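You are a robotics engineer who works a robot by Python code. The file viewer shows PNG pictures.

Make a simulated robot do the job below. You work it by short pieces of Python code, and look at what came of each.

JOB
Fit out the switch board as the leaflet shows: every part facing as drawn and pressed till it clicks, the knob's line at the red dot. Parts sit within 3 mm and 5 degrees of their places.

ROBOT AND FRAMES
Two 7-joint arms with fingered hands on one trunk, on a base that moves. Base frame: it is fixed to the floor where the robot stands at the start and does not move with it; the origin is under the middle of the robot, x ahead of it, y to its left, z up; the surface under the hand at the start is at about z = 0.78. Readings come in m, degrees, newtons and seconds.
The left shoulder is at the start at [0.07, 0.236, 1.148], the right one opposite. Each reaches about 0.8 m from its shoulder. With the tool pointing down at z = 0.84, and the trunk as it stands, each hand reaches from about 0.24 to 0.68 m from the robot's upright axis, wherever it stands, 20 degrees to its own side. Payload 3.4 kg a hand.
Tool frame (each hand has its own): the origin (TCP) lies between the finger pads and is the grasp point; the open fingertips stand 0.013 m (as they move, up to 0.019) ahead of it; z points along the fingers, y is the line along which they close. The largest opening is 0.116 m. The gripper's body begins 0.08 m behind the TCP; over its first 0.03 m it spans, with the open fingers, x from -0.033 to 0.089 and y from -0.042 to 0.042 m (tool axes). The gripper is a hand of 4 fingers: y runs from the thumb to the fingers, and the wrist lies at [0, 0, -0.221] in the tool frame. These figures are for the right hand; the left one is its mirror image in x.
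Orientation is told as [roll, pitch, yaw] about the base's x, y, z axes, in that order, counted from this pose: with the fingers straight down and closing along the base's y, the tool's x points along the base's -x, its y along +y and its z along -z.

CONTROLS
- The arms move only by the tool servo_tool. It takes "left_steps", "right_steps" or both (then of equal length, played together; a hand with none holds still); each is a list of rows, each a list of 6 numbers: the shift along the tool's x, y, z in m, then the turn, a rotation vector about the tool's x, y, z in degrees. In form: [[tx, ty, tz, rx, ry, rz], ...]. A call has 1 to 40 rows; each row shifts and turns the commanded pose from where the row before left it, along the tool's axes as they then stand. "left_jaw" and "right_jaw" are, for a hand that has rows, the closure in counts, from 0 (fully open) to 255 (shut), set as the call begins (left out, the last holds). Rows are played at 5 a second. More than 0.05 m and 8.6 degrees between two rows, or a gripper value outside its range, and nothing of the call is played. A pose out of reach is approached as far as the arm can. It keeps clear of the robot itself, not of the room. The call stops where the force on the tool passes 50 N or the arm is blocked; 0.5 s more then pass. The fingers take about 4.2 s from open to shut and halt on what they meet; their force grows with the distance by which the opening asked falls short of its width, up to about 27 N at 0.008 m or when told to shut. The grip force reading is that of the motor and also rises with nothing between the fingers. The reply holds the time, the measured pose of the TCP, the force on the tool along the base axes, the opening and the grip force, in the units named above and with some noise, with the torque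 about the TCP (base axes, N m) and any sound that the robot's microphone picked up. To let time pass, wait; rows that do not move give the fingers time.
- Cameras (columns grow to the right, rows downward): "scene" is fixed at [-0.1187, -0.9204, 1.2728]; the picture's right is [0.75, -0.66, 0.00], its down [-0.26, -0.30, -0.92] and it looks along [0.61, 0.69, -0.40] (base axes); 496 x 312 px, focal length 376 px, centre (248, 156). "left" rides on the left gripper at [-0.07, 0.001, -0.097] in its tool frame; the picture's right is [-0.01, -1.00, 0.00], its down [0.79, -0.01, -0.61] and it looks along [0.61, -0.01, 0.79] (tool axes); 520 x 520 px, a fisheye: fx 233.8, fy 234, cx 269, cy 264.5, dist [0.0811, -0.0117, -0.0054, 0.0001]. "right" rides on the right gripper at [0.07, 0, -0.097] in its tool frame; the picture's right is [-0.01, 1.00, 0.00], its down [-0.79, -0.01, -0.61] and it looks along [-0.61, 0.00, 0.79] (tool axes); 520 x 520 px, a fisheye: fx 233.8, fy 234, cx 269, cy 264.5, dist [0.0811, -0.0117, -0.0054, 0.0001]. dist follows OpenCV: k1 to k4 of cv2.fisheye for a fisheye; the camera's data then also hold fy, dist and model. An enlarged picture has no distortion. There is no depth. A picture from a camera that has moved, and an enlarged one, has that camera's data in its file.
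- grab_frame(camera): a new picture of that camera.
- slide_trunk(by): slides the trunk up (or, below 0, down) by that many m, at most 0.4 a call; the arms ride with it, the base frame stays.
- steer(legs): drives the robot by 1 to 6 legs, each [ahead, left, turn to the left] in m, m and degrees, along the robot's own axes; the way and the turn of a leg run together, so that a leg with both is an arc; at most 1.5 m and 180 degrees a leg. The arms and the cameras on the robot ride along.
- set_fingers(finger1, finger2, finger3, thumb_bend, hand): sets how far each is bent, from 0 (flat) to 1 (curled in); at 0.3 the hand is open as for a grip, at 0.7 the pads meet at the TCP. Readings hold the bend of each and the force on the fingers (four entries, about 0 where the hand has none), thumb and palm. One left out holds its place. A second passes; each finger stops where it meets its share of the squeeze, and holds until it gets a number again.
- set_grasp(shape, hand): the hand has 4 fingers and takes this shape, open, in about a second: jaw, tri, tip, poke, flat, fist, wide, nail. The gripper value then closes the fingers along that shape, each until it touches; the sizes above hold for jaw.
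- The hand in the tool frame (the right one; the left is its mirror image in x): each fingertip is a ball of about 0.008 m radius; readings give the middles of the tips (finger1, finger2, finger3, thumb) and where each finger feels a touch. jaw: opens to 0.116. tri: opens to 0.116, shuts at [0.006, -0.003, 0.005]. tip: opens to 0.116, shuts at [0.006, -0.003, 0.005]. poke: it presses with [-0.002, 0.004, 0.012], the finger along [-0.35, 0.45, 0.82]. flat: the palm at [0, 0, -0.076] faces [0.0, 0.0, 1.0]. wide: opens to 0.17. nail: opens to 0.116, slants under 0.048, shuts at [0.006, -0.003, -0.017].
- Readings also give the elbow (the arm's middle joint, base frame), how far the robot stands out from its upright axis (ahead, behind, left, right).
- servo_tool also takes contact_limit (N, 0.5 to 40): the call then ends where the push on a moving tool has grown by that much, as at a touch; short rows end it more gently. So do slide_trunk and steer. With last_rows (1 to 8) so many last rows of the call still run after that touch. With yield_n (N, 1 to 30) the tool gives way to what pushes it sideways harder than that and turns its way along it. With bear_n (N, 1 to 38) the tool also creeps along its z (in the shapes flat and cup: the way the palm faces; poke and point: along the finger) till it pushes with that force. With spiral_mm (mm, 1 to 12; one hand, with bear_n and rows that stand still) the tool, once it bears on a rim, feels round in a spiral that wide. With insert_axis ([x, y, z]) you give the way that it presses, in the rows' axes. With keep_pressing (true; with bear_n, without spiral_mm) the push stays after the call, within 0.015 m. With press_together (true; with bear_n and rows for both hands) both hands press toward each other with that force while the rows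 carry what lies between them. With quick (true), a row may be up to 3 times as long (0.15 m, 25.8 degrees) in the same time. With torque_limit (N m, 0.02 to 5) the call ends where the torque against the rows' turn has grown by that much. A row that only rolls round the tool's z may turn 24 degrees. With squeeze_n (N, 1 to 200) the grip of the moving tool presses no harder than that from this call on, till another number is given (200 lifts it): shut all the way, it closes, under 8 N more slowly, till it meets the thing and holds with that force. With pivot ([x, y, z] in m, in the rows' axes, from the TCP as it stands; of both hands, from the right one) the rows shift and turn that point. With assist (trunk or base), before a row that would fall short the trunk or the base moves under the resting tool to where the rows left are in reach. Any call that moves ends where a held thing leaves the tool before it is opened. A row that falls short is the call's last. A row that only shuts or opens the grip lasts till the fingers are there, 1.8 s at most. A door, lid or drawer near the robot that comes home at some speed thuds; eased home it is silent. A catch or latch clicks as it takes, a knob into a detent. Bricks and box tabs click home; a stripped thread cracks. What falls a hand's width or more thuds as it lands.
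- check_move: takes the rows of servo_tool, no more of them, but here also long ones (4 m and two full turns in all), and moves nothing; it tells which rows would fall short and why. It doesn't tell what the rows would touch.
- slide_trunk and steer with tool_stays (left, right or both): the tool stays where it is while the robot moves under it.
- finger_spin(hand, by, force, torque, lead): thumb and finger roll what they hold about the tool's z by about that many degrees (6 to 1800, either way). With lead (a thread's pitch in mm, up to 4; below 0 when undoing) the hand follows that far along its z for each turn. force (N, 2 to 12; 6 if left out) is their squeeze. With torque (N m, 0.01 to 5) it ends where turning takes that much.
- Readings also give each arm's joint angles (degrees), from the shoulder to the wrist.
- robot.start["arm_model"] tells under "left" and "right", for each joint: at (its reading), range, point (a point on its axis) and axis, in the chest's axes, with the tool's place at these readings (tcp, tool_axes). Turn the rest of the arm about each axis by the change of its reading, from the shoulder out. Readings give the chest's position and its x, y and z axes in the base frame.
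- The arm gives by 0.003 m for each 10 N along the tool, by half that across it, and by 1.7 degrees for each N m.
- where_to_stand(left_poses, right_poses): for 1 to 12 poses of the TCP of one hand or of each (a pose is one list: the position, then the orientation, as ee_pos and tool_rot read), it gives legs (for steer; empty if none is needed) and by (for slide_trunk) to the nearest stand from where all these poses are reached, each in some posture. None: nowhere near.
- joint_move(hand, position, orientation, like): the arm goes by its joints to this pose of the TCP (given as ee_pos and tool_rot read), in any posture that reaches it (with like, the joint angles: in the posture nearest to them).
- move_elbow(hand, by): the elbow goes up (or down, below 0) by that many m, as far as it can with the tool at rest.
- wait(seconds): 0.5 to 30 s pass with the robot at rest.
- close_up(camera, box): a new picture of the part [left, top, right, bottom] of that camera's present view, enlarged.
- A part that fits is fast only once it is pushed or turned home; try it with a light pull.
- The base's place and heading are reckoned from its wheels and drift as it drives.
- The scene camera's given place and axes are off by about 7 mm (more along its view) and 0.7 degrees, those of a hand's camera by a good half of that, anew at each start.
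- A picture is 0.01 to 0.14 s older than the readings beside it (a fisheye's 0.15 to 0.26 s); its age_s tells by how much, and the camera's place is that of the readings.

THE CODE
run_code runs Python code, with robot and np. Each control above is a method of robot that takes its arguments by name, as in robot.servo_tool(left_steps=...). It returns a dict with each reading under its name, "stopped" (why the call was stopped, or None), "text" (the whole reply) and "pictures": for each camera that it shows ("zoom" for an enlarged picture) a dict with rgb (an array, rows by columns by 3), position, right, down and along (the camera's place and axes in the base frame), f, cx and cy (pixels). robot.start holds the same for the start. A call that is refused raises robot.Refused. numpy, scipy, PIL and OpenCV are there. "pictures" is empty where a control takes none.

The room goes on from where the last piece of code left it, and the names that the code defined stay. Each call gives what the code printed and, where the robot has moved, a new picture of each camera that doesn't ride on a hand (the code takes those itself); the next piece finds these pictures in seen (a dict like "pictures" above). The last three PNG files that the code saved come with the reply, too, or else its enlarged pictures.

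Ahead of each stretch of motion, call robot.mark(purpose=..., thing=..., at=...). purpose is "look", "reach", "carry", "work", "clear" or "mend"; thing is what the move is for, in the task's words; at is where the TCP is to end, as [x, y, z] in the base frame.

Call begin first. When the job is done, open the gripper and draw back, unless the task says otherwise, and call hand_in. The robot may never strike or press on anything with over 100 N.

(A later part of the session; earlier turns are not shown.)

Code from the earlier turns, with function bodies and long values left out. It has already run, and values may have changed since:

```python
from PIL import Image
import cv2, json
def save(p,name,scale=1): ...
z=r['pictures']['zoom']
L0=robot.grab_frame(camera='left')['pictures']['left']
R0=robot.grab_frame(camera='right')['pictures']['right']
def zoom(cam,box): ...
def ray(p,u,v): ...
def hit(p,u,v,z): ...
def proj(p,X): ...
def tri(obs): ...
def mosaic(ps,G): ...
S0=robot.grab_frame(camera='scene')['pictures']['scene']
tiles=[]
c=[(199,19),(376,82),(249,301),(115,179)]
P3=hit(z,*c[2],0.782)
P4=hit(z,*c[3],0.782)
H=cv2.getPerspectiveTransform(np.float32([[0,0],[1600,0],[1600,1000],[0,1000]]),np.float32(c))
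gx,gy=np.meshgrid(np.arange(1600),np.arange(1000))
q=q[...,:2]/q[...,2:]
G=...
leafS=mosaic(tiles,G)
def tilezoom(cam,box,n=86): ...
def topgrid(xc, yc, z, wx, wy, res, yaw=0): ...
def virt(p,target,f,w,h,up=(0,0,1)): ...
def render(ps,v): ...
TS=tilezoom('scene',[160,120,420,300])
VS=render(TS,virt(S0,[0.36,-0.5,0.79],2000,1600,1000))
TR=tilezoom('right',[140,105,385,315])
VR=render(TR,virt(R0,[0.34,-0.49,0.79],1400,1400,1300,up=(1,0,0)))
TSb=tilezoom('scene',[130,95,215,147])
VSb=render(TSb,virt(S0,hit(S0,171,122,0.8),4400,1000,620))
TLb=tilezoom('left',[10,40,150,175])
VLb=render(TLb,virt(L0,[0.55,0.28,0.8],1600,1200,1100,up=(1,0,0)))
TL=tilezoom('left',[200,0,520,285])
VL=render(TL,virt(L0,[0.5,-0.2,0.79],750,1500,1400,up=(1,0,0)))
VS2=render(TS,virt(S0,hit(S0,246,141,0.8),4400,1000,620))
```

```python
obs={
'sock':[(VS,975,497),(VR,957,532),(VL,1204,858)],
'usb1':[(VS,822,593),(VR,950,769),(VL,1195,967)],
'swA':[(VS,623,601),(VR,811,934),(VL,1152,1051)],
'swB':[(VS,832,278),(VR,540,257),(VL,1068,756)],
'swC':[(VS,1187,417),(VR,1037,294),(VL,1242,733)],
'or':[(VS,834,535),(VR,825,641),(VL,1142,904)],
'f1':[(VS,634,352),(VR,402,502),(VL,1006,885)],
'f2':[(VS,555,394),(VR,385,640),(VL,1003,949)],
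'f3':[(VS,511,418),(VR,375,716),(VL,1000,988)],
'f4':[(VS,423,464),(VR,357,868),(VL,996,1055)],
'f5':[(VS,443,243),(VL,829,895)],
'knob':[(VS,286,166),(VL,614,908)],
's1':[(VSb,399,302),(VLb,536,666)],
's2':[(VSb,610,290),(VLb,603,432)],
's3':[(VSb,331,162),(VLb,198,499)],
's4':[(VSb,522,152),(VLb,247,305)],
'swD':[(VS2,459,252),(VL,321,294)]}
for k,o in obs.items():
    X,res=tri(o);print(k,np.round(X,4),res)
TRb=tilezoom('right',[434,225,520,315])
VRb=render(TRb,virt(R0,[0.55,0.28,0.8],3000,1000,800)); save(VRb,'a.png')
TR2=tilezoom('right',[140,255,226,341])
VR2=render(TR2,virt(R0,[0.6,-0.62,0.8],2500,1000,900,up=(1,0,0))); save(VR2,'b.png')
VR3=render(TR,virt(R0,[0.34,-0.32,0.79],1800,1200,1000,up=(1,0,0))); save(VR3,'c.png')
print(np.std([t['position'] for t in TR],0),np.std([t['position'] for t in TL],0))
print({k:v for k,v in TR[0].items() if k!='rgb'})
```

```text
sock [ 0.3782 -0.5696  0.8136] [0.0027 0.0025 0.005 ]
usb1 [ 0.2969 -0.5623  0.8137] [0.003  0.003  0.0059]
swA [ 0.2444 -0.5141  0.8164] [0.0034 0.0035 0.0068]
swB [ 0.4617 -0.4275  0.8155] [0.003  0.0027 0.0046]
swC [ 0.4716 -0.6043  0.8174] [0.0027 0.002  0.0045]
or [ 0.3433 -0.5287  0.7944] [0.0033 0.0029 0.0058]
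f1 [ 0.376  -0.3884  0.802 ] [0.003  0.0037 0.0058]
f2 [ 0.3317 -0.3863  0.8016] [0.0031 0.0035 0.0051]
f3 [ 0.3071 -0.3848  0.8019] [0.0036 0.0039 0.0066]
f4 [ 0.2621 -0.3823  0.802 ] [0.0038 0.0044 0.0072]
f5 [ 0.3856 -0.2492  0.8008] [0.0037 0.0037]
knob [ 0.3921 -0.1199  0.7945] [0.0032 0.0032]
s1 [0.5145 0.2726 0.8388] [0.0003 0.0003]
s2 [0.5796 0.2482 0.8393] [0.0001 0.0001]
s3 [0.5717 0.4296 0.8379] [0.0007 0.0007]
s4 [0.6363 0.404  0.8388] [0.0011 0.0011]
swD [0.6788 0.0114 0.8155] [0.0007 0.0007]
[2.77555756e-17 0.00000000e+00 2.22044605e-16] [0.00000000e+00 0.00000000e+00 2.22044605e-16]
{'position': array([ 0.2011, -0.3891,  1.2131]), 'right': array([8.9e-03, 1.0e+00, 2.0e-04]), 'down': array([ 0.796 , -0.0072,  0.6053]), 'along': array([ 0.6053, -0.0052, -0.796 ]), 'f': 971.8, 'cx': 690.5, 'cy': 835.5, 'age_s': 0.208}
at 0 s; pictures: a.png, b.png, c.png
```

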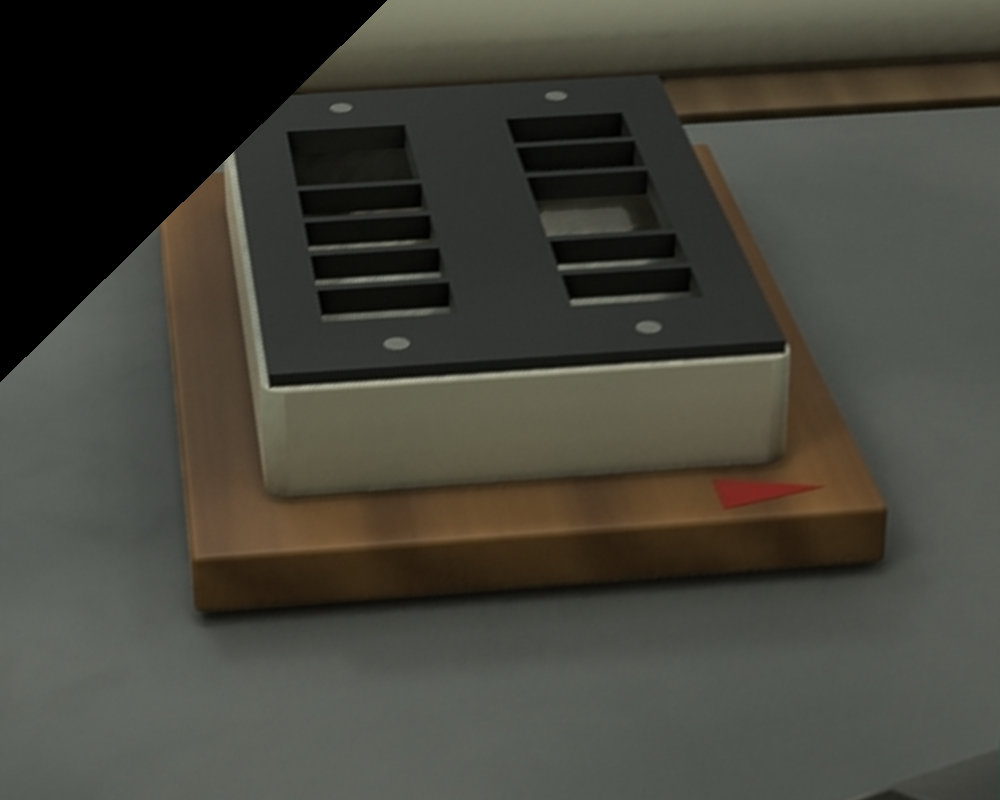

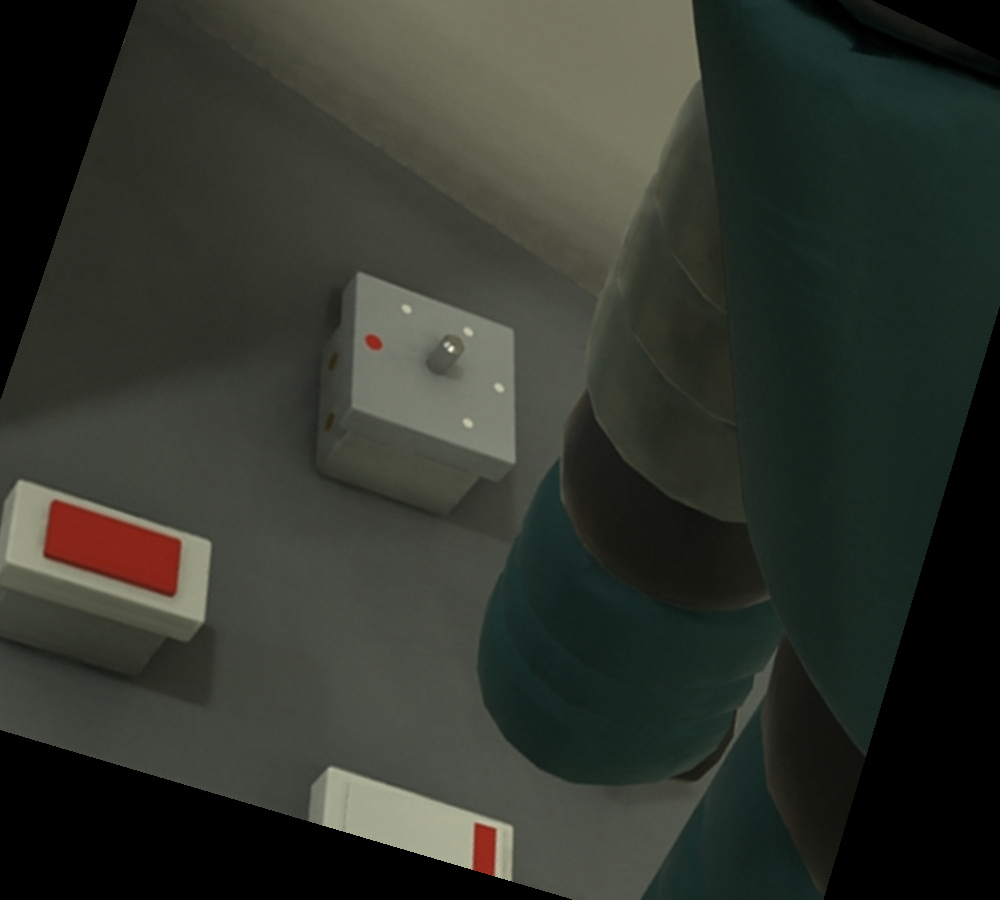

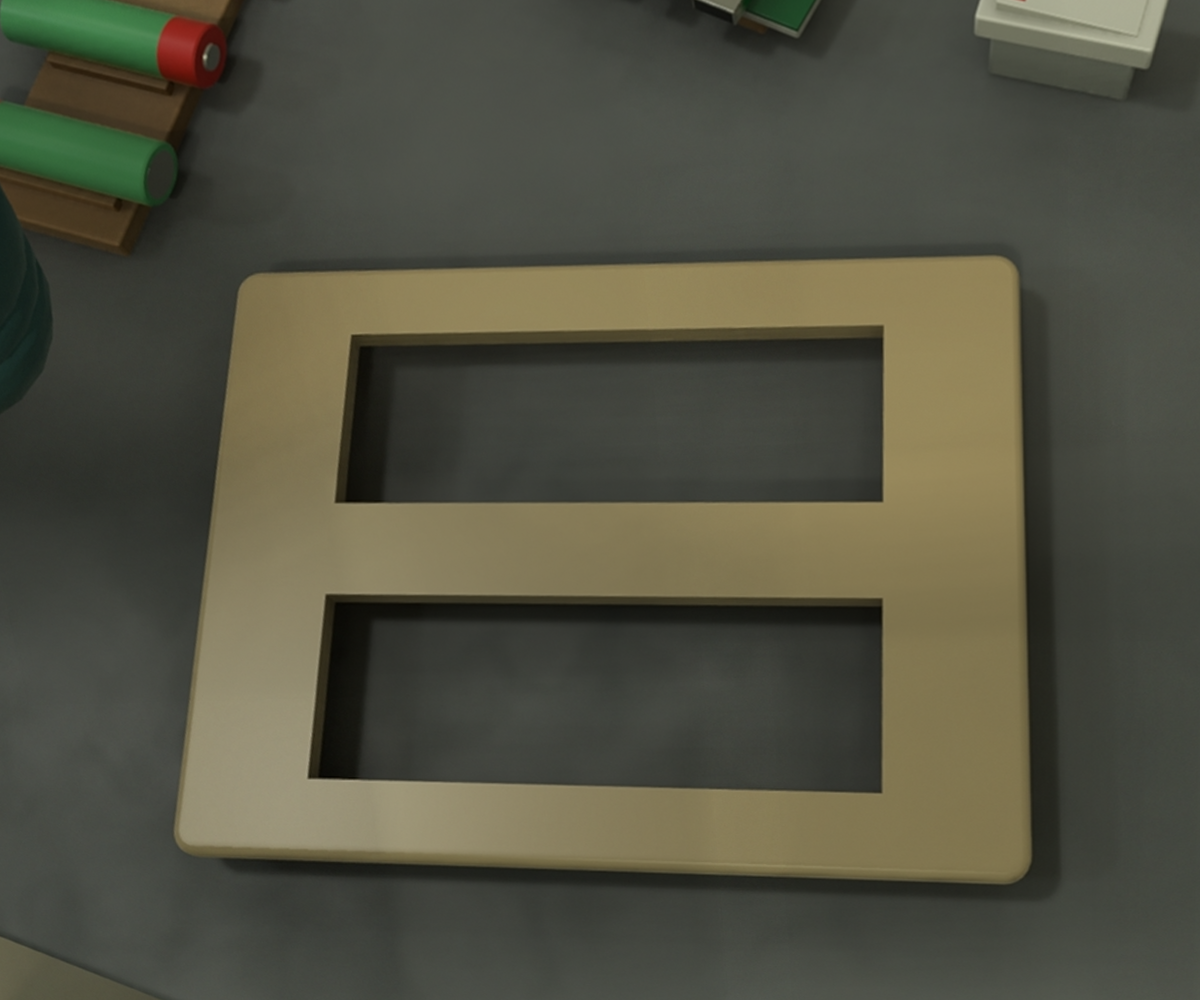

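```python
from scipy.spatial.transform import Rotation as Rot
from scipy.optimize import least_squares
np.set_printoptions(precision=4,suppress=True,linewidth=160)
for v in (VS,VS2,VSb,S0,z): v['cam']='scene'
for v in (VR,VR2,VR3,VRb,R0): v['cam']='right'
for v in (VL,VLb,L0): v['cam']='left'
base0={'scene':S0,'right':R0,'left':L0}
obs['s1'].append((VRb,397,343));obs['s2'].append((VRb,649,327));obs['s3'].append((VRb,341,107));obs['s4'].append((VRb,556,96))
obs['f5'].append((VR3,352,335))
obs['f6']=[(VS,364,278),(VR3,335,502)];obs['f7']=[(VS,320,298),(VR3,326,594)];obs['f8']=[(VS,234,338),(VR3,308,778)]
obs['dim']=[(VS,1293,270),(VR2,373,342)]
obs['c1']=[(VSb,295,322),(VLb,537,797),(VRb,270,374)]
obs['c2']=[(VSb,725,297),(VLb,676,319),(VRb,784,341)]
obs['tip']=[(VSb,762,420),(VLb,805,325),(VRb,826,487)]
obs['lf']=[(VS,962,287),(VR,596,143),(VL,1062,653)]
obs['hole']=[(VS2,131,521),(VL,477,690)]
def Rc(p): return np.array([p['right'],p['down'],p['along']]).T
def corr(v,c,b=None):
    b=b or base0[v['cam']]; R=Rc(b); D=Rot.from_rotvec(R@c[3:]).as_matrix()
    w=dict(v); w['position']=np.array(v['position'])+R@c[:3]
    for k in('right','down','along'): w[k]=D@np.array(v[k])
    return w
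names=list(obs);cams=['scene','left','right']
X0=np.array([tri(obs[k])[0] for k in names])
def resf(x):
    C=dict(zip(cams,x[:18].reshape(3,6)));X=dict(zip(names,x[18:].reshape(-1,3)));r=[]
    for k in names:
        for v,a,b in obs[k]: r+=list((proj(corr(v,C[v['cam']]),X[k])-[a+.5,b+.5])/1.0)
    r+=list(C['scene']/[.005,.005,.008,.008,.008,.008])
    for c in('left','right'): r+=list(C[c]/[.003,.003,.003,.005,.005,.005])
    for g in (['s1','s2','s3','s4','c1','c2'],['f%d'%i for i in range(1,9)],['sock','usb1','dim'],['swA','swB','swC','swD']):
        zz=np.array([X[k][2] for k in g]); r+=list((zz-zz.mean())/0.0003)
    return np.array(r)
sol=least_squares(resf,np.r_[np.zeros(18),X0.ravel()],x_scale=0.001)
C0=dict(zip(cams,sol.x[:18].reshape(3,6)));X=dict(zip(names,sol.x[18:].reshape(-1,3)))
print('rms',np.sqrt(np.mean(sol.fun**2)),np.abs(sol.fun).max())
for c in cams: print(c,C0[c][:3],np.degrees(C0[c][3:]))
for k in names: print(k,X[k])
cv=lambda v:corr(v,C0[v['cam']])
d=(X['s3']+X['s4']-X['s1']-X['s2']); BY=np.degrees(np.arctan2(d[1],d[0]))-90; BC=(X['s1']+X['s2']+X['s3']+X['s4'])/4; print('board',BC,BY)
U=np.array([np.cos(np.radians(BY)),np.sin(np.radians(BY)),0]);V=np.array([-U[1],U[0],0])
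uv=lambda P:np.array([P@U,P@V,P[2]])
print('edge',[uv(hit(cv(VL),a,b,0.78)) for a,b in[(60,1093),(840,1177),(1134,1209),(1270,680)]])
print('wall',uv(hit(cv(VR2),590,295,0.78)),uv(hit(cv(VR2),300,125,0.78)))
pb=hit(cv(z),249,301,0.782); dd=ray(cv(z),376,82);o=cv(z)['position']; t=(pb-o)@V/(dd@V); print('leaf',uv(pb),uv(o+t*dd))
print('col',tri([(cv(L0),478/2,487/2),(cv(R0),790/2,92/2)]))
a=zoom('right',[290,0,450,130]);save(a,'a.png',2);Zb=a
b=zoom('left',[170,200,350,390]);save(b,'b.png',2);Zc=b
```

```text
rms 0.476956464909285 2.048927504564972
scene [-0.0017 -0.0014 -0.0096] [-0.2459  0.1293  0.3062]
left [ 0.0031 -0.0021  0.0006] [ 0.2286  0.2623 -0.5129]
right [ 0.0035  0.0003 -0.0007] [-0.0868  0.0338  0.2315]
sock [ 0.3827 -0.5712  0.8075]
usb1 [ 0.3004 -0.5636  0.8075]
swA [ 0.247  -0.5147  0.8109]
swB [ 0.4663 -0.4272  0.8109]
swC [ 0.4774 -0.6066  0.811 ]
or [ 0.3471 -0.5296  0.7884]
f1 [ 0.3796 -0.3878  0.7978]
f2 [ 0.3343 -0.3856  0.7977]
f3 [ 0.3099 -0.3843  0.7978]
f4 [ 0.2644 -0.382   0.7979]
f5 [ 0.3873 -0.2516  0.7976]
knob [ 0.3929 -0.1224  0.7913]
s1 [0.514  0.2709 0.8367]
s2 [0.5798 0.2474 0.8366]
s3 [0.5703 0.4271 0.8366]
s4 [0.6359 0.4033 0.8366]
swD [0.6818 0.0112 0.8109]
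f6 [ 0.3418 -0.249   0.7978]
f7 [ 0.3177 -0.2477  0.7978]
f8 [ 0.2719 -0.2454  0.7977]
dim [ 0.6133 -0.5776  0.8074]
c1 [0.4763 0.2706 0.8364]
c2 [0.6086 0.2229 0.8365]
tip [0.6115 0.2041 0.7993]
lf [ 0.5362 -0.449   0.7827]
hole [ 0.5101 -0.0527  0.7953]
board [0.575  0.3372 0.8366] -19.79610554667525
edge [array([0.2785, 0.2229, 0.78  ]), array([ 0.2785, -0.1881,  0.78  ]), array([ 0.2783, -0.4724,  0.78  ]), array([ 0.7208, -0.471 ,  0.78  ])]
wall [ 0.8708 -0.3852  0.78  ] [ 0.8606 -0.2914  0.78  ]
leaf [ 0.6576 -0.24    0.782 ] [ 0.8059 -0.24    1.0424]
col (array([-0.0973,  0.1124,  0.2095]), array([0.0008, 0.0008]))
at 0 s; pictures: a.png, b.png
```

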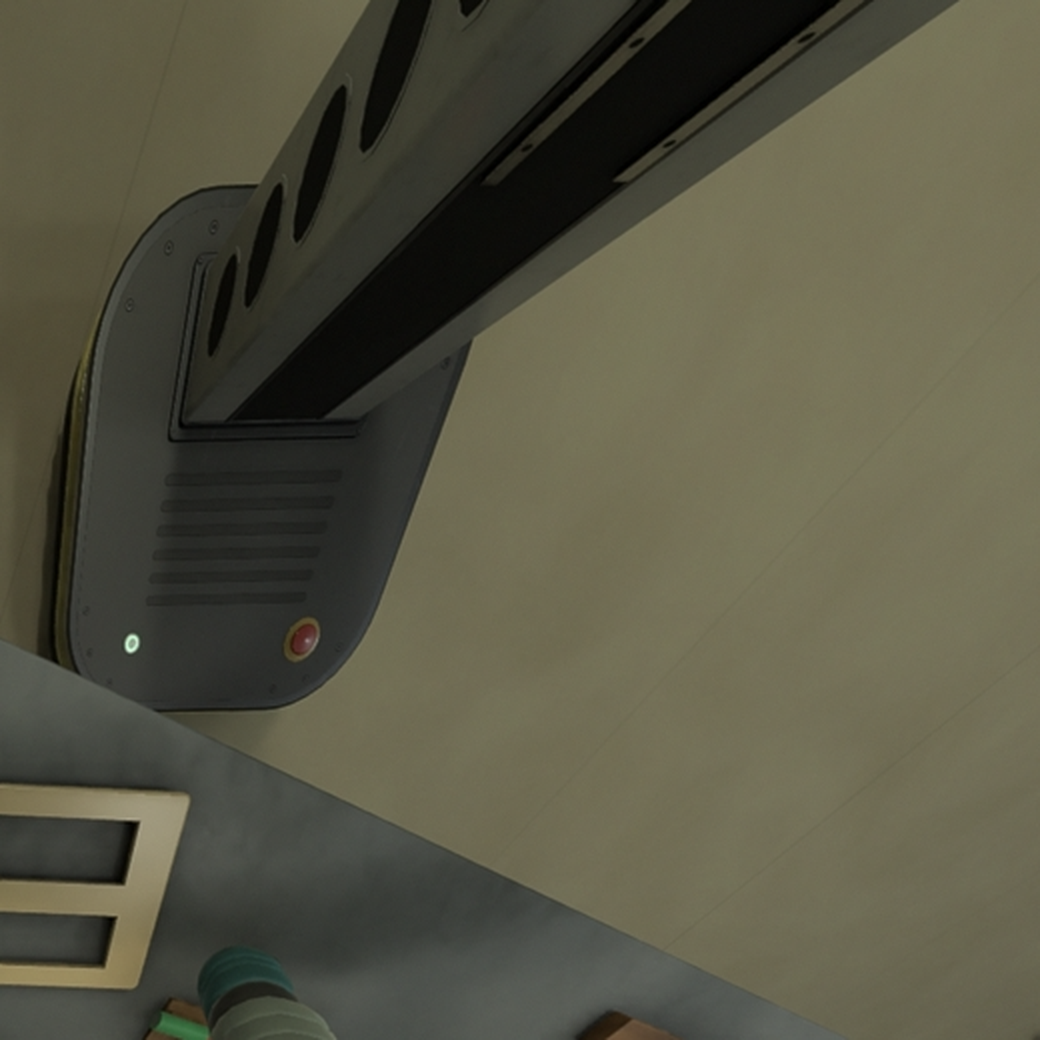

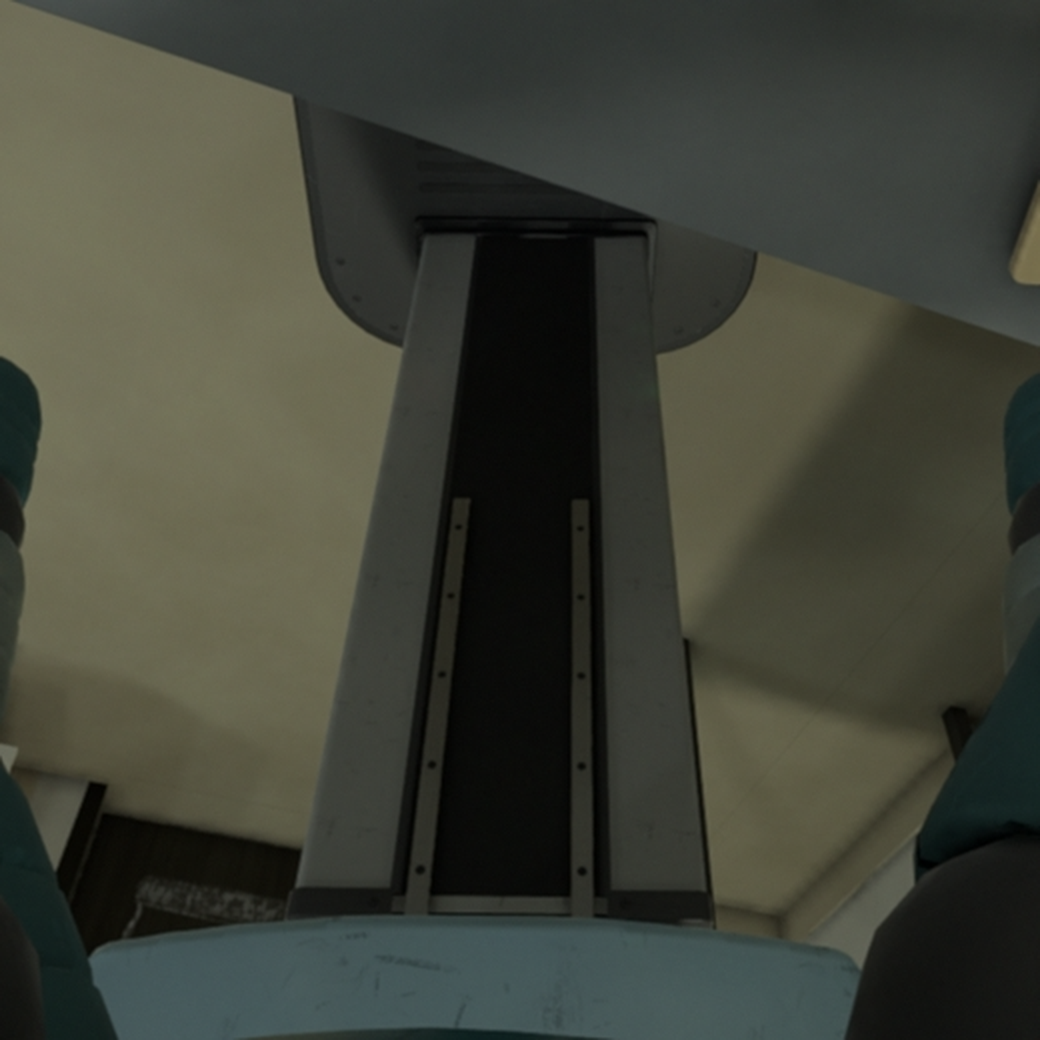

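```python
for T,c in ((TS,'scene'),(TSb,'scene'),(TR,'right'),(TR2,'right'),(TRb,'right'),(TL,'left'),(TLb,'left')):
    for t in T: t['cam']=c
W=lambda u,v,z=0:u*U+v*V+np.array([0,0,z])
def topuv(ps,u0,u1,v0,v1,z,res,step=0.05,gain=1.3):
    us=u1-(np.arange(int(round((u1-u0)/res)))+.5)*res; vs=v1-(np.arange(int(round((v1-v0)/res)))+.5)*res
    G=us[:,None,None]*U+vs[None,:,None]*V+np.array([0,0,z])
    im=np.ascontiguousarray((mosaic(ps,G)*gain).clip(0,255).astype(np.uint8))
    if step:
        for u in np.arange(np.ceil(u0/step)*step,u1,step):
            r=int(round((u1-u)/res));cv2.line(im,(0,r),(12,r),(255,255,0),1);cv2.putText(im,'%.3f'%u,(14,r+4),0,0.45,(255,255,0),1)
        for v in np.arange(np.ceil(v0/step)*step,v1,step):
            r=int(round((v1-v)/res));cv2.line(im,(r,0),(r,12),(255,255,0),1);cv2.putText(im,'%.3f'%v,(r-20,26),0,0.45,(255,255,0),1)
    return im
Image.fromarray(topuv([cv(t) for t in TR+TR2],0.35,0.85,-0.5,-0.2,0.8075,0.0004)).save('a.png')
Image.fromarray(topuv([cv(t) for t in TS],0.35,0.85,-0.5,-0.2,0.8075,0.0004)).save('b.png')
bc=uv(BC);print(bc)
Image.fromarray(topuv([cv(t) for t in TLb],bc[0]-0.1,bc[0]+0.1,bc[1]-0.12,bc[1]+0.12,0.8364,0.0002,0.02,2)).save('c.png')
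```

```text
[0.4268 0.512  0.8366]
at 0 s; pictures: a.png, b.png, c.png
```

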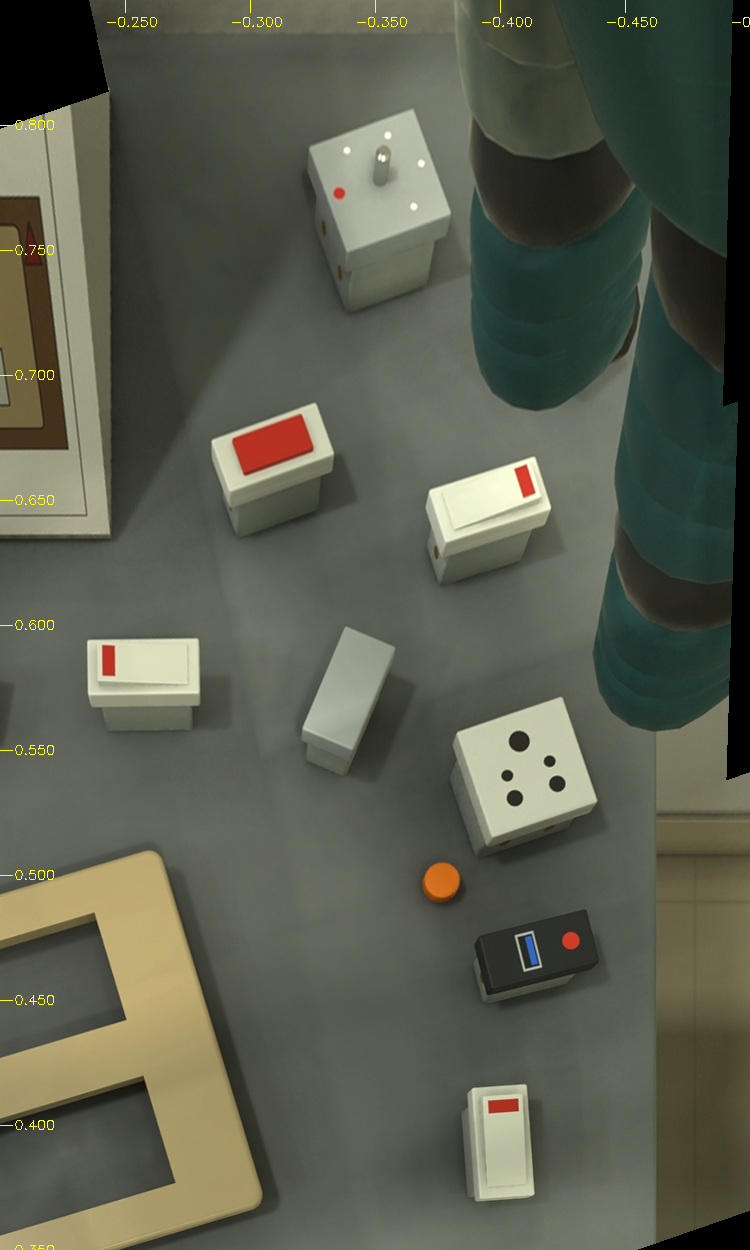

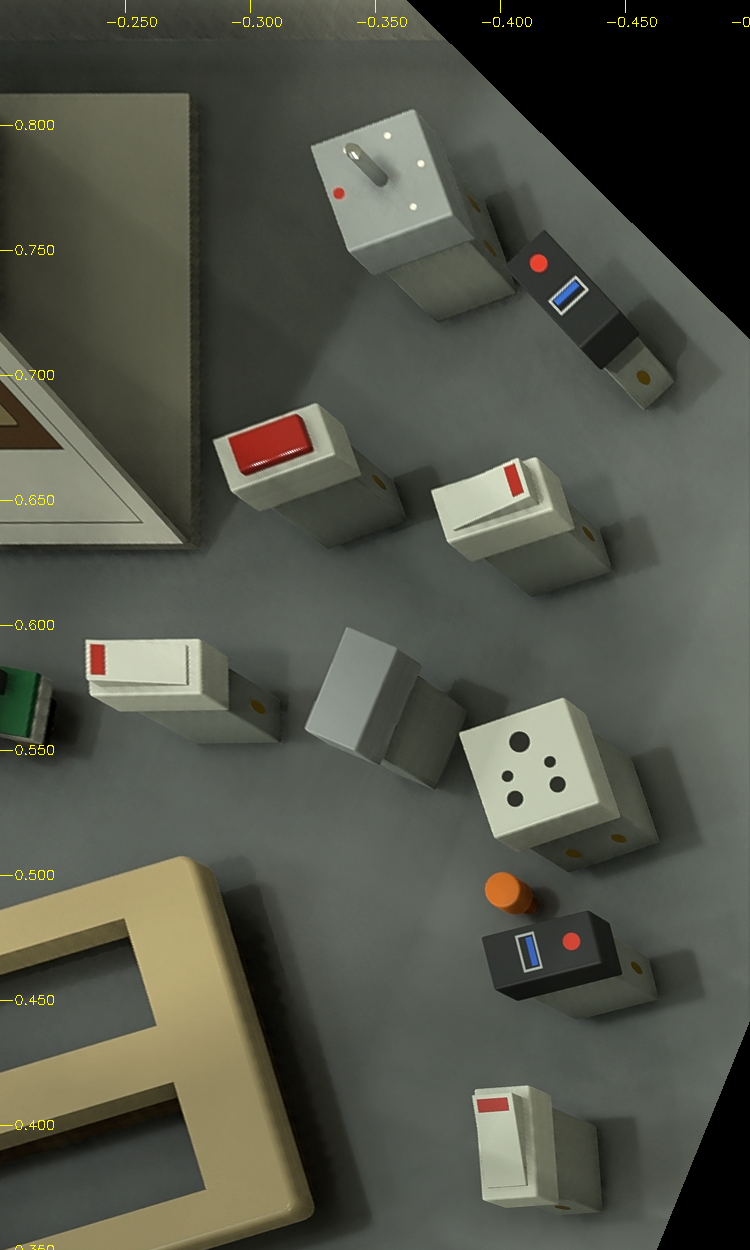

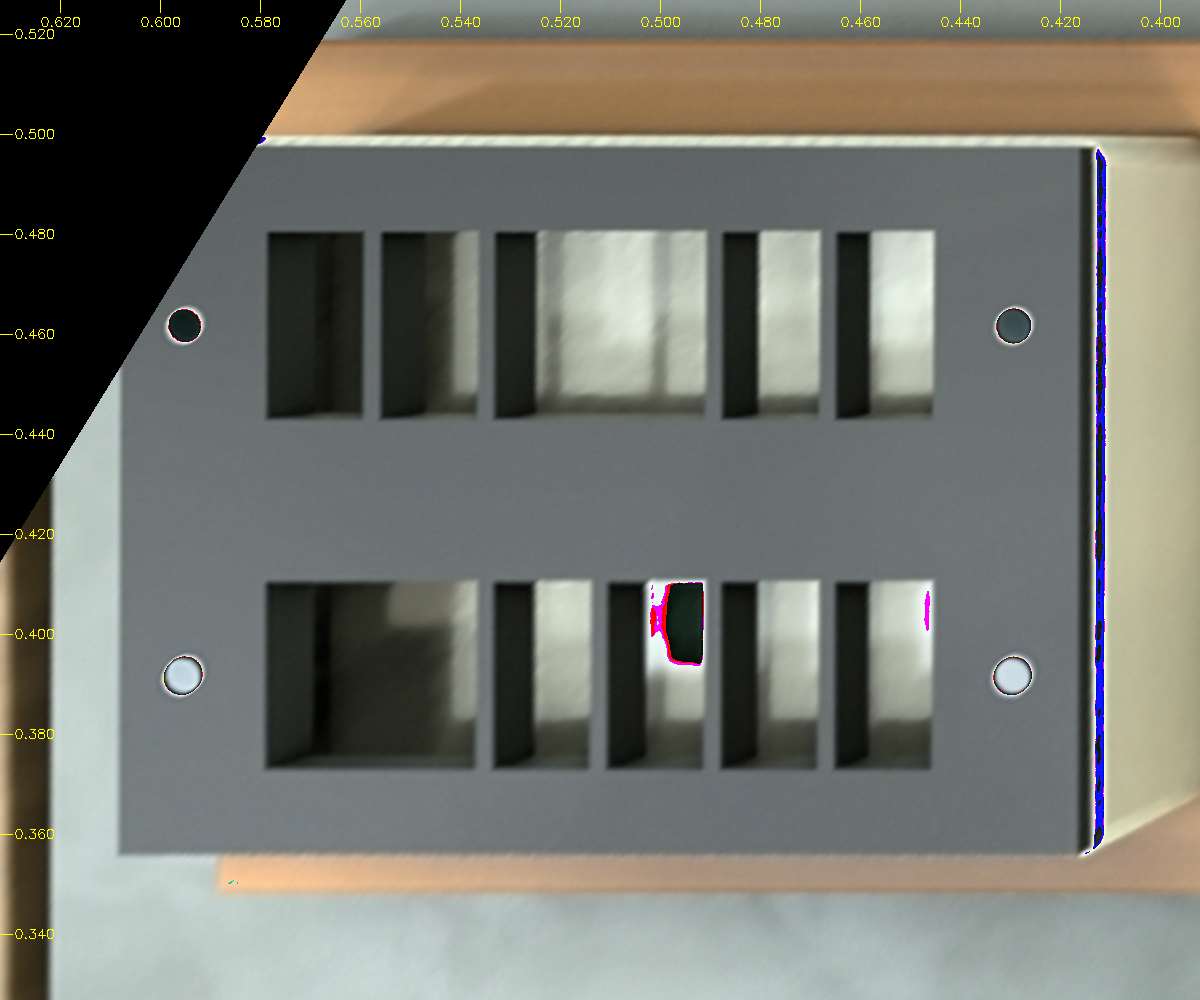

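```python
def topuv(ps,u0,u1,v0,v1,z,res,step=0.05,gain=1.3):
    us=u1-(np.arange(int(round((u1-u0)/res)))+.5)*res; vs=v1-(np.arange(int(round((v1-v0)/res)))+.5)*res
    G=us[:,None,None]*U+vs[None,:,None]*V+np.array([0,0,z])
    im=np.ascontiguousarray((mosaic(ps,G)*float(gain)).clip(0,255).astype(np.uint8))
    if step:
        for u in np.arange(np.ceil(u0/step)*step,u1,step):
            r=int(round((u1-u)/res));cv2.line(im,(0,r),(12,r),(255,255,0),1);cv2.putText(im,'%.3f'%u,(14,r+4),0,0.45,(255,255,0),1)
        for v in np.arange(np.ceil(v0/step)*step,v1,step):
            r=int(round((v1-v)/res));cv2.line(im,(r,0),(r,12),(255,255,0),1);cv2.putText(im,'%.3f'%v,(r-20,26),0,0.45,(255,255,0),1)
    return im
def bright(v,g=1.5): return Image.fromarray((v['rgb']*float(g)).clip(0,255).astype(np.uint8))
parts={'swA':(0.3933,-0.4011,3.8),'usb1':(0.4701,-0.4162,-75.2),'sock':(0.5431,-0.4111,18.3),'blank':(0.5745,-0.3401,-22),'swB':(0.5833,-0.2575,90.7),'swC':(0.65,-0.3964,-72),'ind':(0.6713,-0.3093,108.5),'dim':(0.7782,-0.352,109.2),'usb2':(0.7344,-0.4249,42.3)}
cTS=[cv(t) for t in TS]
VA=render(cTS,virt(cv(S0),W(0.46,-0.41,0.795),6000,1600,800));bright(VA,1.7).save('a.png')
VB=render(cTS,virt(cv(S0),W(0.41,-0.12,0.795),4500,1400,1000));bright(VB,1.9).save('b.png')
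Image.fromarray(np.hstack([topuv(cTS,0.61,0.70,0.19,0.29,0.8075,0.0002,0.02),topuv([cv(t) for t in TL],0.61,0.70,0.19,0.29,0.8075,0.0002,0.02),topuv([cv(t) for t in TL],0.37,0.46,-0.03,0.07,0.7915,0.0002,0.02)])).save('c.png')
```

```text
at 0 s; pictures: a.png, b.png, c.png
```

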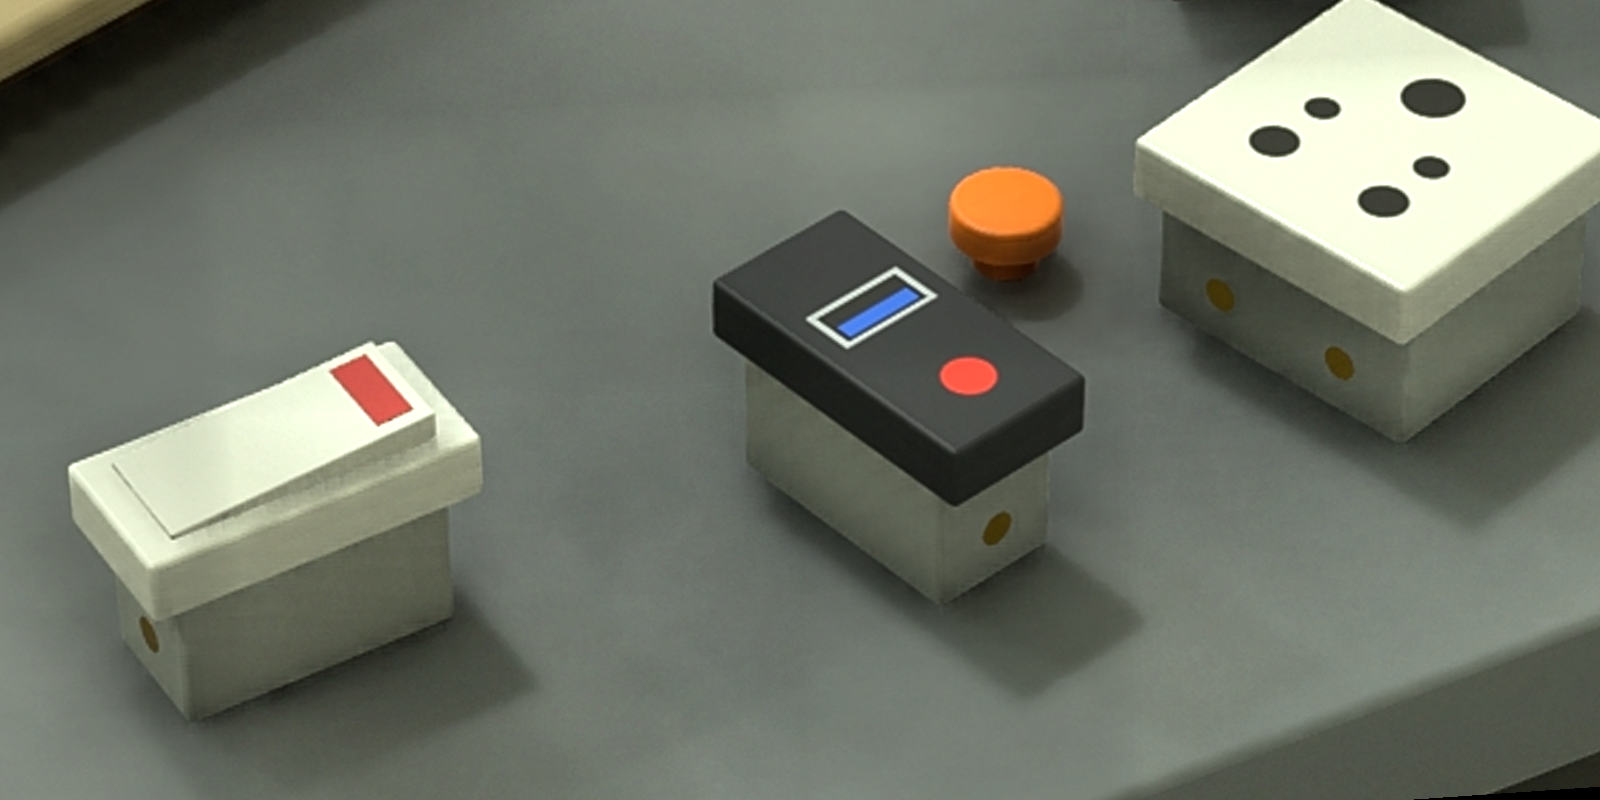

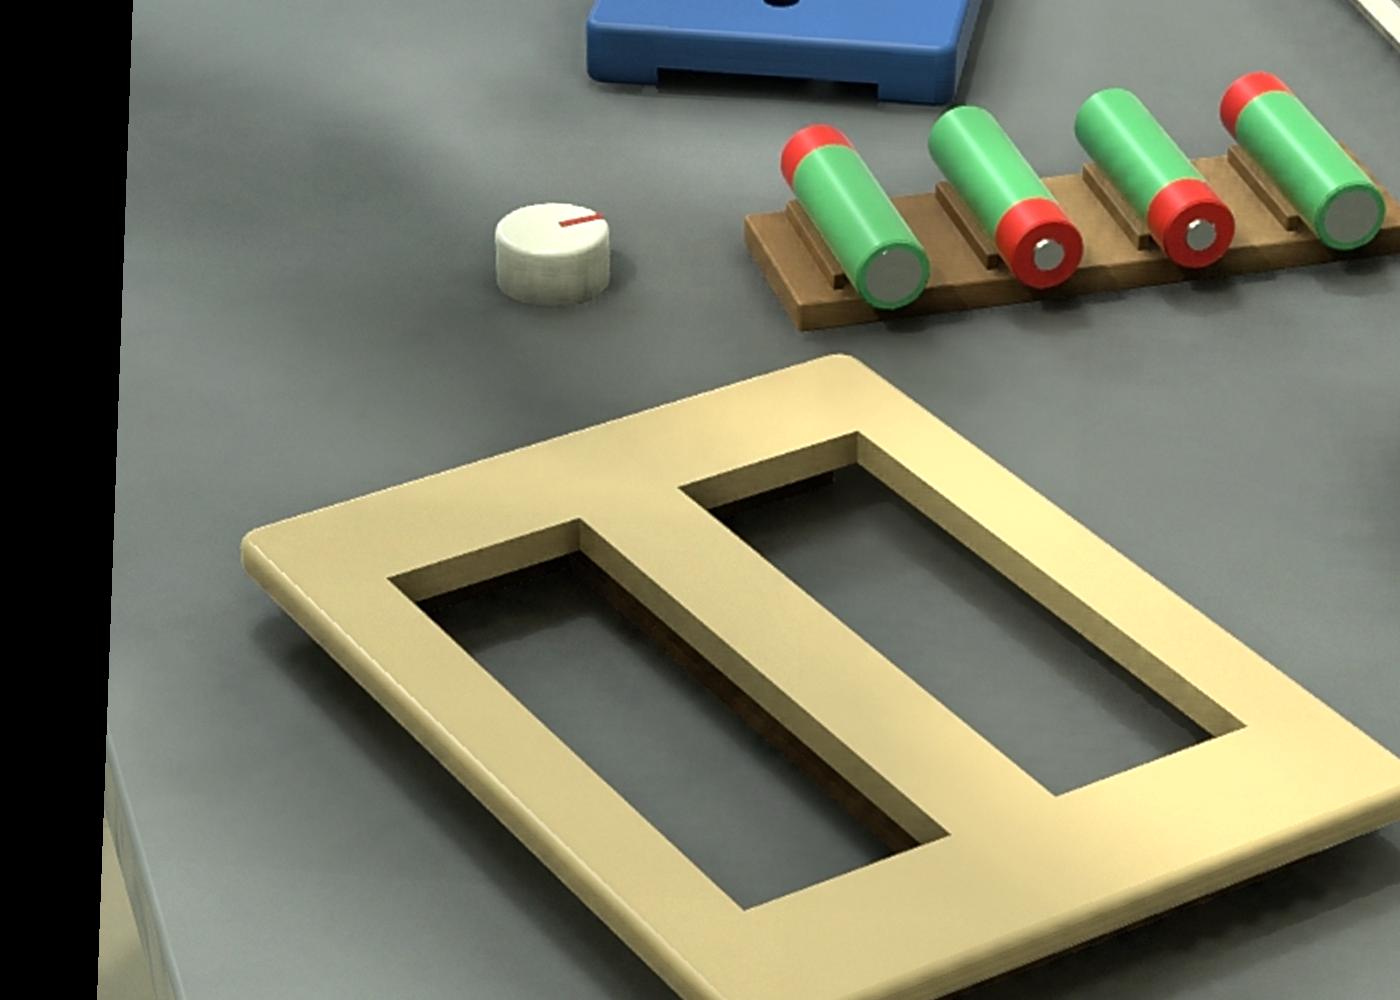

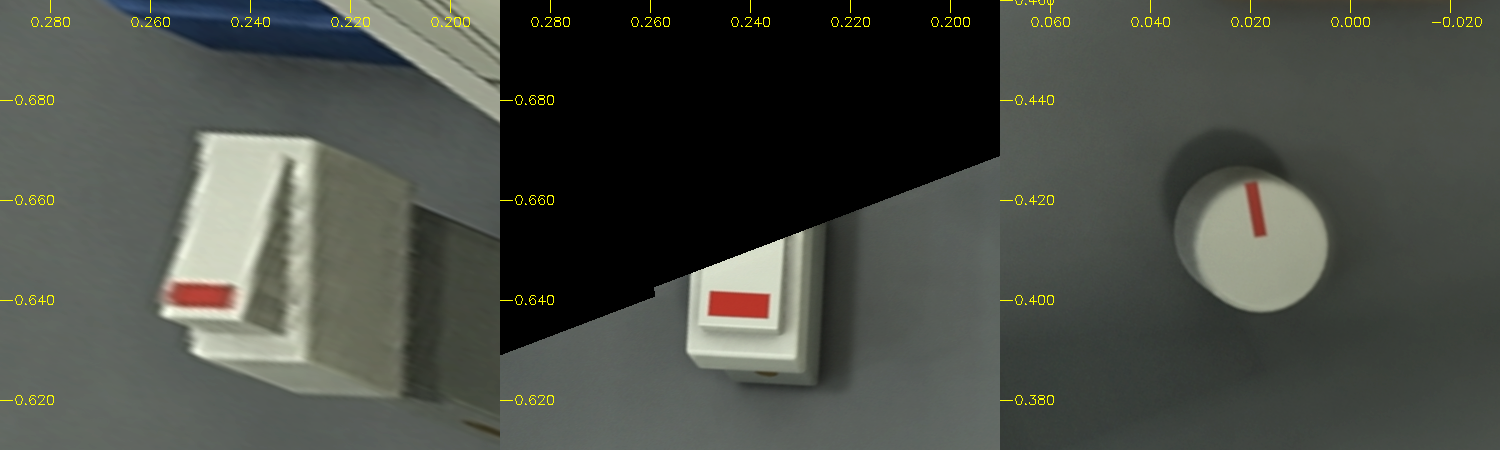

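```python
parts['swD']=(0.6508,0.2405,177.5);parts['knob']=(0.4108,0.0178,10)
def Rz(a): return Rot.from_euler('z',a,degrees=True).as_matrix()
def f(x):
    u,v,a,L,Wd,t,l,w,h=x;R=Rz(a+BY);c=W(u,v,0.8075)
    P=[(-L/2,-Wd/2,0),(-L/2,Wd/2,0),(L/2,Wd/2,0),(L/2,-Wd/2,0),(-L/2,-Wd/2,-t),(L/2,-Wd/2,-t),(L/2,Wd/2,-t),(-l/2,-w/2,-h),(l/2,-w/2,-h),(l/2,w/2,-h)]
    return (proj(VA,c+np.array(P)@R.T)-np.array([(712,284),(843,208),(1085,376),(955,455),(713,332),(955,508),(1084,427),(747,464),(940,605),(1046,543)])).ravel()
s=least_squares(f,[.47,-.416,-75,.045,.022,.008,.036,.018,.03],x_scale=[.001,.001,1]+[.001]*6);print(s.x,np.abs(s.fun).max())
cc=np.mean([X['f%d'%i] for i in range(1,9)],0);print('cover',uv(cc),np.linalg.norm(X['f1']-X['f5']),np.linalg.norm(X['f1']-X['f4']),np.linalg.norm(X['f2']-X['f3']),np.degrees(np.arctan2(*(X['f5']-X['f1'])[[1,0]]))-90-BY)
print([ (hit(cv(VR3),a,b,0.796)-cc)@Rz(-3.2) for a,b in [(620,264),(600,869),(1024,550),(206,550)]])
AM=robot.start['arm_model']
def fk(q,h='right',full=False):
    m=AM[h];R=np.eye(3);t=np.zeros(3);pts=[];ax=[]
    for i in range(7):
        p=R@np.array(m['point'][i])+t;a=R@np.array(m['axis'][i]);pts.append(p);ax.append(a)
        D=Rot.from_rotvec(a/np.linalg.norm(a)*np.radians(q[i]-m['at'][i])).as_matrix()
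        R=D@R;t=D@(t-p)+p
    P=R@np.array(m['tcp'])+t;A=R@np.array(m['tool_axes']).T
    return (P,A,pts,ax) if full else (P,A)
for e in (2,10,20,30,60,90,120,144):
    P,A,pts,ax=fk([90,0,-90,e,0,0,0],full=True);print(e,np.linalg.norm(pts[5]-pts[1]),pts[3],pts[5])
R00=np.diag([-1.,1,-1])
def Rof(rpy): return Rot.from_euler('xyz',rpy,degrees=True).as_matrix()@R00
def rpyof(R): return Rot.from_matrix(R@R00.T).as_euler('xyz',degrees=True)
def rows_from(P0,Ra,poses):
    rows=[]
    for P,R in poses:
        rows.append([float(a) for a in np.r_[Ra.T@(P-P0),np.degrees(Rot.from_matrix(Ra.T@R).as_rotvec())]]);P0,Ra=P,R
    return rows
st=robot.start
Pr=np.array(st['right_ee_pos']);Rr=Rof(st['right_tool_rot'])
r=robot.check_move(right_steps=rows_from(Pr,Rr,[(np.array([0.0,-0.6,0.92]),Rof([0,0,-40])),(np.array([-0.25,-0.55,0.92]),Rof([0,0,-80])),(np.array([-0.3,-0.5,0.81]),Rof([0,0,-80]))]))
print(r)
```

```text
[  0.47    -0.4167 -75.7506   0.044    0.0219   0.0082   0.036    0.0179   0.0284] 1.620273769531991
cover [ 0.4139 -0.1876  0.7978] 0.1364825942488311 0.11531485225366349 0.02439606699214319 16.541186070402034
[array([ 0.0772, -0.0009, -0.0018]), array([-0.0767, -0.0039, -0.0018]), array([ 0.0008, -0.1012, -0.0018]), array([-0.0002,  0.1022, -0.0018])]
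2 0.5780306418905092 [ 0.3413 -0.2057  0.0011] [ 0.6457 -0.2238  0.0016]
10 0.579929821678861 [ 0.3413 -0.2057  0.0011] [ 0.6453 -0.1812  0.0016]
20 0.5783414383438354 [ 0.3413 -0.2057  0.0011] [ 0.6364 -0.1288  0.0015]
30 0.5723633854839469 [ 0.3413 -0.2057  0.0011] [ 0.6186 -0.0787  0.0014]
60 0.5287162696383167 [ 0.3413 -0.2057  0.0011] [0.518  0.0429 0.001 ]
90 0.4491812373519659 [ 0.3413 -0.2057  0.0011] [0.37   0.0979 0.0006]
120 0.3392769214479317 [ 0.3413 -0.2057  0.0011] [0.2144 0.0716 0.0004]
144 0.2346864215352837 [ 0.3413 -0.2057  0.0011] [ 0.1126 -0.004   0.0003]
{'stopped': None, 'text': 'right hand would fall short: row 1, 2, 3 (row 1: joint 2, 6 at its end (1 is at the shoulder); short by 0.176 m and 17.0 degrees; another posture of the arm reaches the last pose; with assist the robot looks for a place from which the rows are in reach)\nright fingertips at the last pose, as now bent (base frame): [[-0.239, -0.471, 0.805], [-0.232, -0.508, 0.805], [-0.362, -0.531, 0.805], [-0.369, -0.494, 0.805]]', 'right hand would fall short': 'row 1, 2, 3 (row 1: joint 2, 6 at its end (1 is at the shoulder); short by 0.176 m and 17.0 degrees; another posture of the arm reaches the last pose; with assist the robot looks for a place from which the rows are in reach)', 'right fingertips at the last pose, as now bent (base frame)': [[-0.239, -0.471, 0.805], [-0.232, -0.508, 0.805], [-0.362, -0.531, 0.805], [-0.369, -0.494, 0.805]], 'pictures': {}}
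at 0 s; pictures: scene
```

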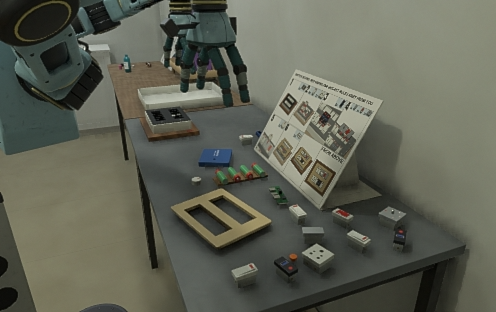

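```python
import time
PITCH=0.02275
slots={'swD':(1,2.5),'swB':(1,1.5),'dim':(1,0),'ind':(1,-1.5),'blank':(1,-2.5),'sock':(-1,2),'swC':(-1,0.5),'usb1':(-1,-0.5),'usb2':(-1,-1.5),'swA':(-1,-2.5)}
slotuv=lambda k:(bc[0]+0.035*slots[k][0],bc[1]+PITCH*slots[k][1])
SH=np.array([0.07,-0.236])
def body(stand,u,v,z,psi):
    p=Rz(-stand[2])@np.array([u-stand[0],v-stand[1],z]);return p,psi-stand[2]
def polar(a,b,n,rmid=None):
    (p0,y0),(p1,y1)=a,b
    d0=p0[:2]-SH;d1=p1[:2]-SH;a0=np.arctan2(d0[1],d0[0]);a1=np.arctan2(d1[1],d1[0]);r0=np.hypot(*d0);r1=np.hypot(*d1)
    out=[]
    for t in np.arange(1,n+1)/n:
        r=r0+(r1-r0)*t
        if rmid: r-=((r0+r1)/2-rmid)*np.sin(np.pi*t)
        an=a0+(a1-a0)*t;out.append((np.r_[SH+r*np.array([np.cos(an),np.sin(an)]),p0[2]+(p1[2]-p0[2])*t],y0+(y1-y0)*t))
    return out
def test(stand,k,viaboard=True):
    u,v,d=parts[k];psi={'dim':19,'ind':18.5}.get(k,d+90);pb=270 if k=='dim' else 90
    cur=(Pr,0.);path=[]
    if viaboard:
        b=body(stand,*slotuv('swA'),0.92,90);path+=polar(cur,b,6,0.32);cur=b
    a=body(stand,u,v,0.90,psi);path+=polar(cur,a,8,0.32);path+=[body(stand,u,v,0.808,psi),a]
    b=body(stand,*slotuv(k),0.90,pb);path+=polar(a,b,8,0.32);path+=[body(stand,*slotuv(k),0.845,pb)]
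    try: r=robot.check_move(right_steps=rows_from(Pr,Rr,[(p,Rof([0,0,y])) for p,y in path]))
    except robot.Refused as e: return str(e)
    return r['text'].split('\n')[0][:210]
for stand in [(0.17,0.14,35),(0.17,0.12,45)]:
    print(stand,np.array(stand[:2])+(Rz(stand[2])@np.r_[SH,0])[:2])
    for k in ('swA','sock','swB','usb1','usb2','dim'):
        t=time.time();print(k,test(stand,k),round(time.time()-t,1))
```

```text
(0.17, 0.14, 35) [ 0.3627 -0.0132]
swA right hand would fall short: row 4, 5, 6, 7, 8, 23, 24, 25 (row 4: the arm would meet the other arm; short by 0.003 m and 0.0 degrees; another posture of the arm reaches the last pose; with assist the robot loo 2.0
sock right hand would fall short: row 4, 5, 6, 7, 8, 23, 24, 25 (row 4: the arm would meet the other arm; short by 0.003 m and 0.0 degrees; no clear posture reaches the last pose from here; it does with the base 0.0 1.9
swB right hand would fall short: row 4, 5, 6, 7, 8, 9, 23, 24, 25 (row 4: the arm would meet the other arm; short by 0.003 m and 0.0 degrees; no clear posture reaches the last pose from here; it does with the base  1.3
usb1 right hand would fall short: row 4, 5, 6, 7, 8, 23, 24, 25 (row 4: the arm would meet the other arm; short by 0.003 m and 0.0 degrees; another posture of the arm reaches the last pose; with assist the robot loo 0.9
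usb2 right hand would fall short: row 4, 5, 6, 7, 8, 22, 23, 24, 25 (row 4: the arm would meet the other arm; short by 0.003 m and 0.0 degrees; another posture of the arm reaches the last pose; with assist the robot 0.8
dim right hand would fall short: row 4, 5, 6, 7, 8, 23, 24, 25 (row 4: the arm would meet the other arm; short by 0.003 m and 0.0 degrees; the last pose is in reach with the trunk moved by 0.05 m; with assist the r 1.0
(0.17, 0.12, 45) [0.3864 0.0026]
swA right hand would fall short: row 5, 6, 7, 8, 23, 24, 25 (row 5: the arm would meet the other arm; short by 0.087 m and 6.0 degrees; another posture of the arm reaches the last pose; with assist the robot looks  1.1
sock right hand would fall short: row 5, 6, 7, 8, 23, 24, 25 (row 5: the arm would meet the other arm; short by 0.087 m and 6.0 degrees; no clear posture reaches the last pose from here; it does with the base 0.1 m  1.5
swB right hand would fall short: row 5, 6, 7, 8, 23, 24, 25 (row 5: the arm would meet the other arm; short by 0.087 m and 6.0 degrees; the last pose is in reach with the trunk moved by 0.05 m; with assist the robo 0.9
usb1 right hand would fall short: row 5, 6, 7, 8, 23, 24, 25 (row 5: the arm would meet the other arm; short by 0.087 m and 6.0 degrees; another posture of the arm reaches the last pose; with assist the robot looks  1.3
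usb2 right hand would fall short: row 5, 6, 7, 8, 23, 24, 25 (row 5: the arm would meet the other arm; short by 0.087 m and 6.0 degrees; another posture of the arm reaches the last pose; with assist the robot looks  1.2
dim right hand would fall short: row 5, 6, 7, 8, 23, 24, 25 (row 5: the arm would meet the other arm; short by 0.087 m and 6.0 degrees; the last pose is in reach with the trunk moved by 0.05 m; with assist the robo 1.4
at 0 s; pictures: scene
```

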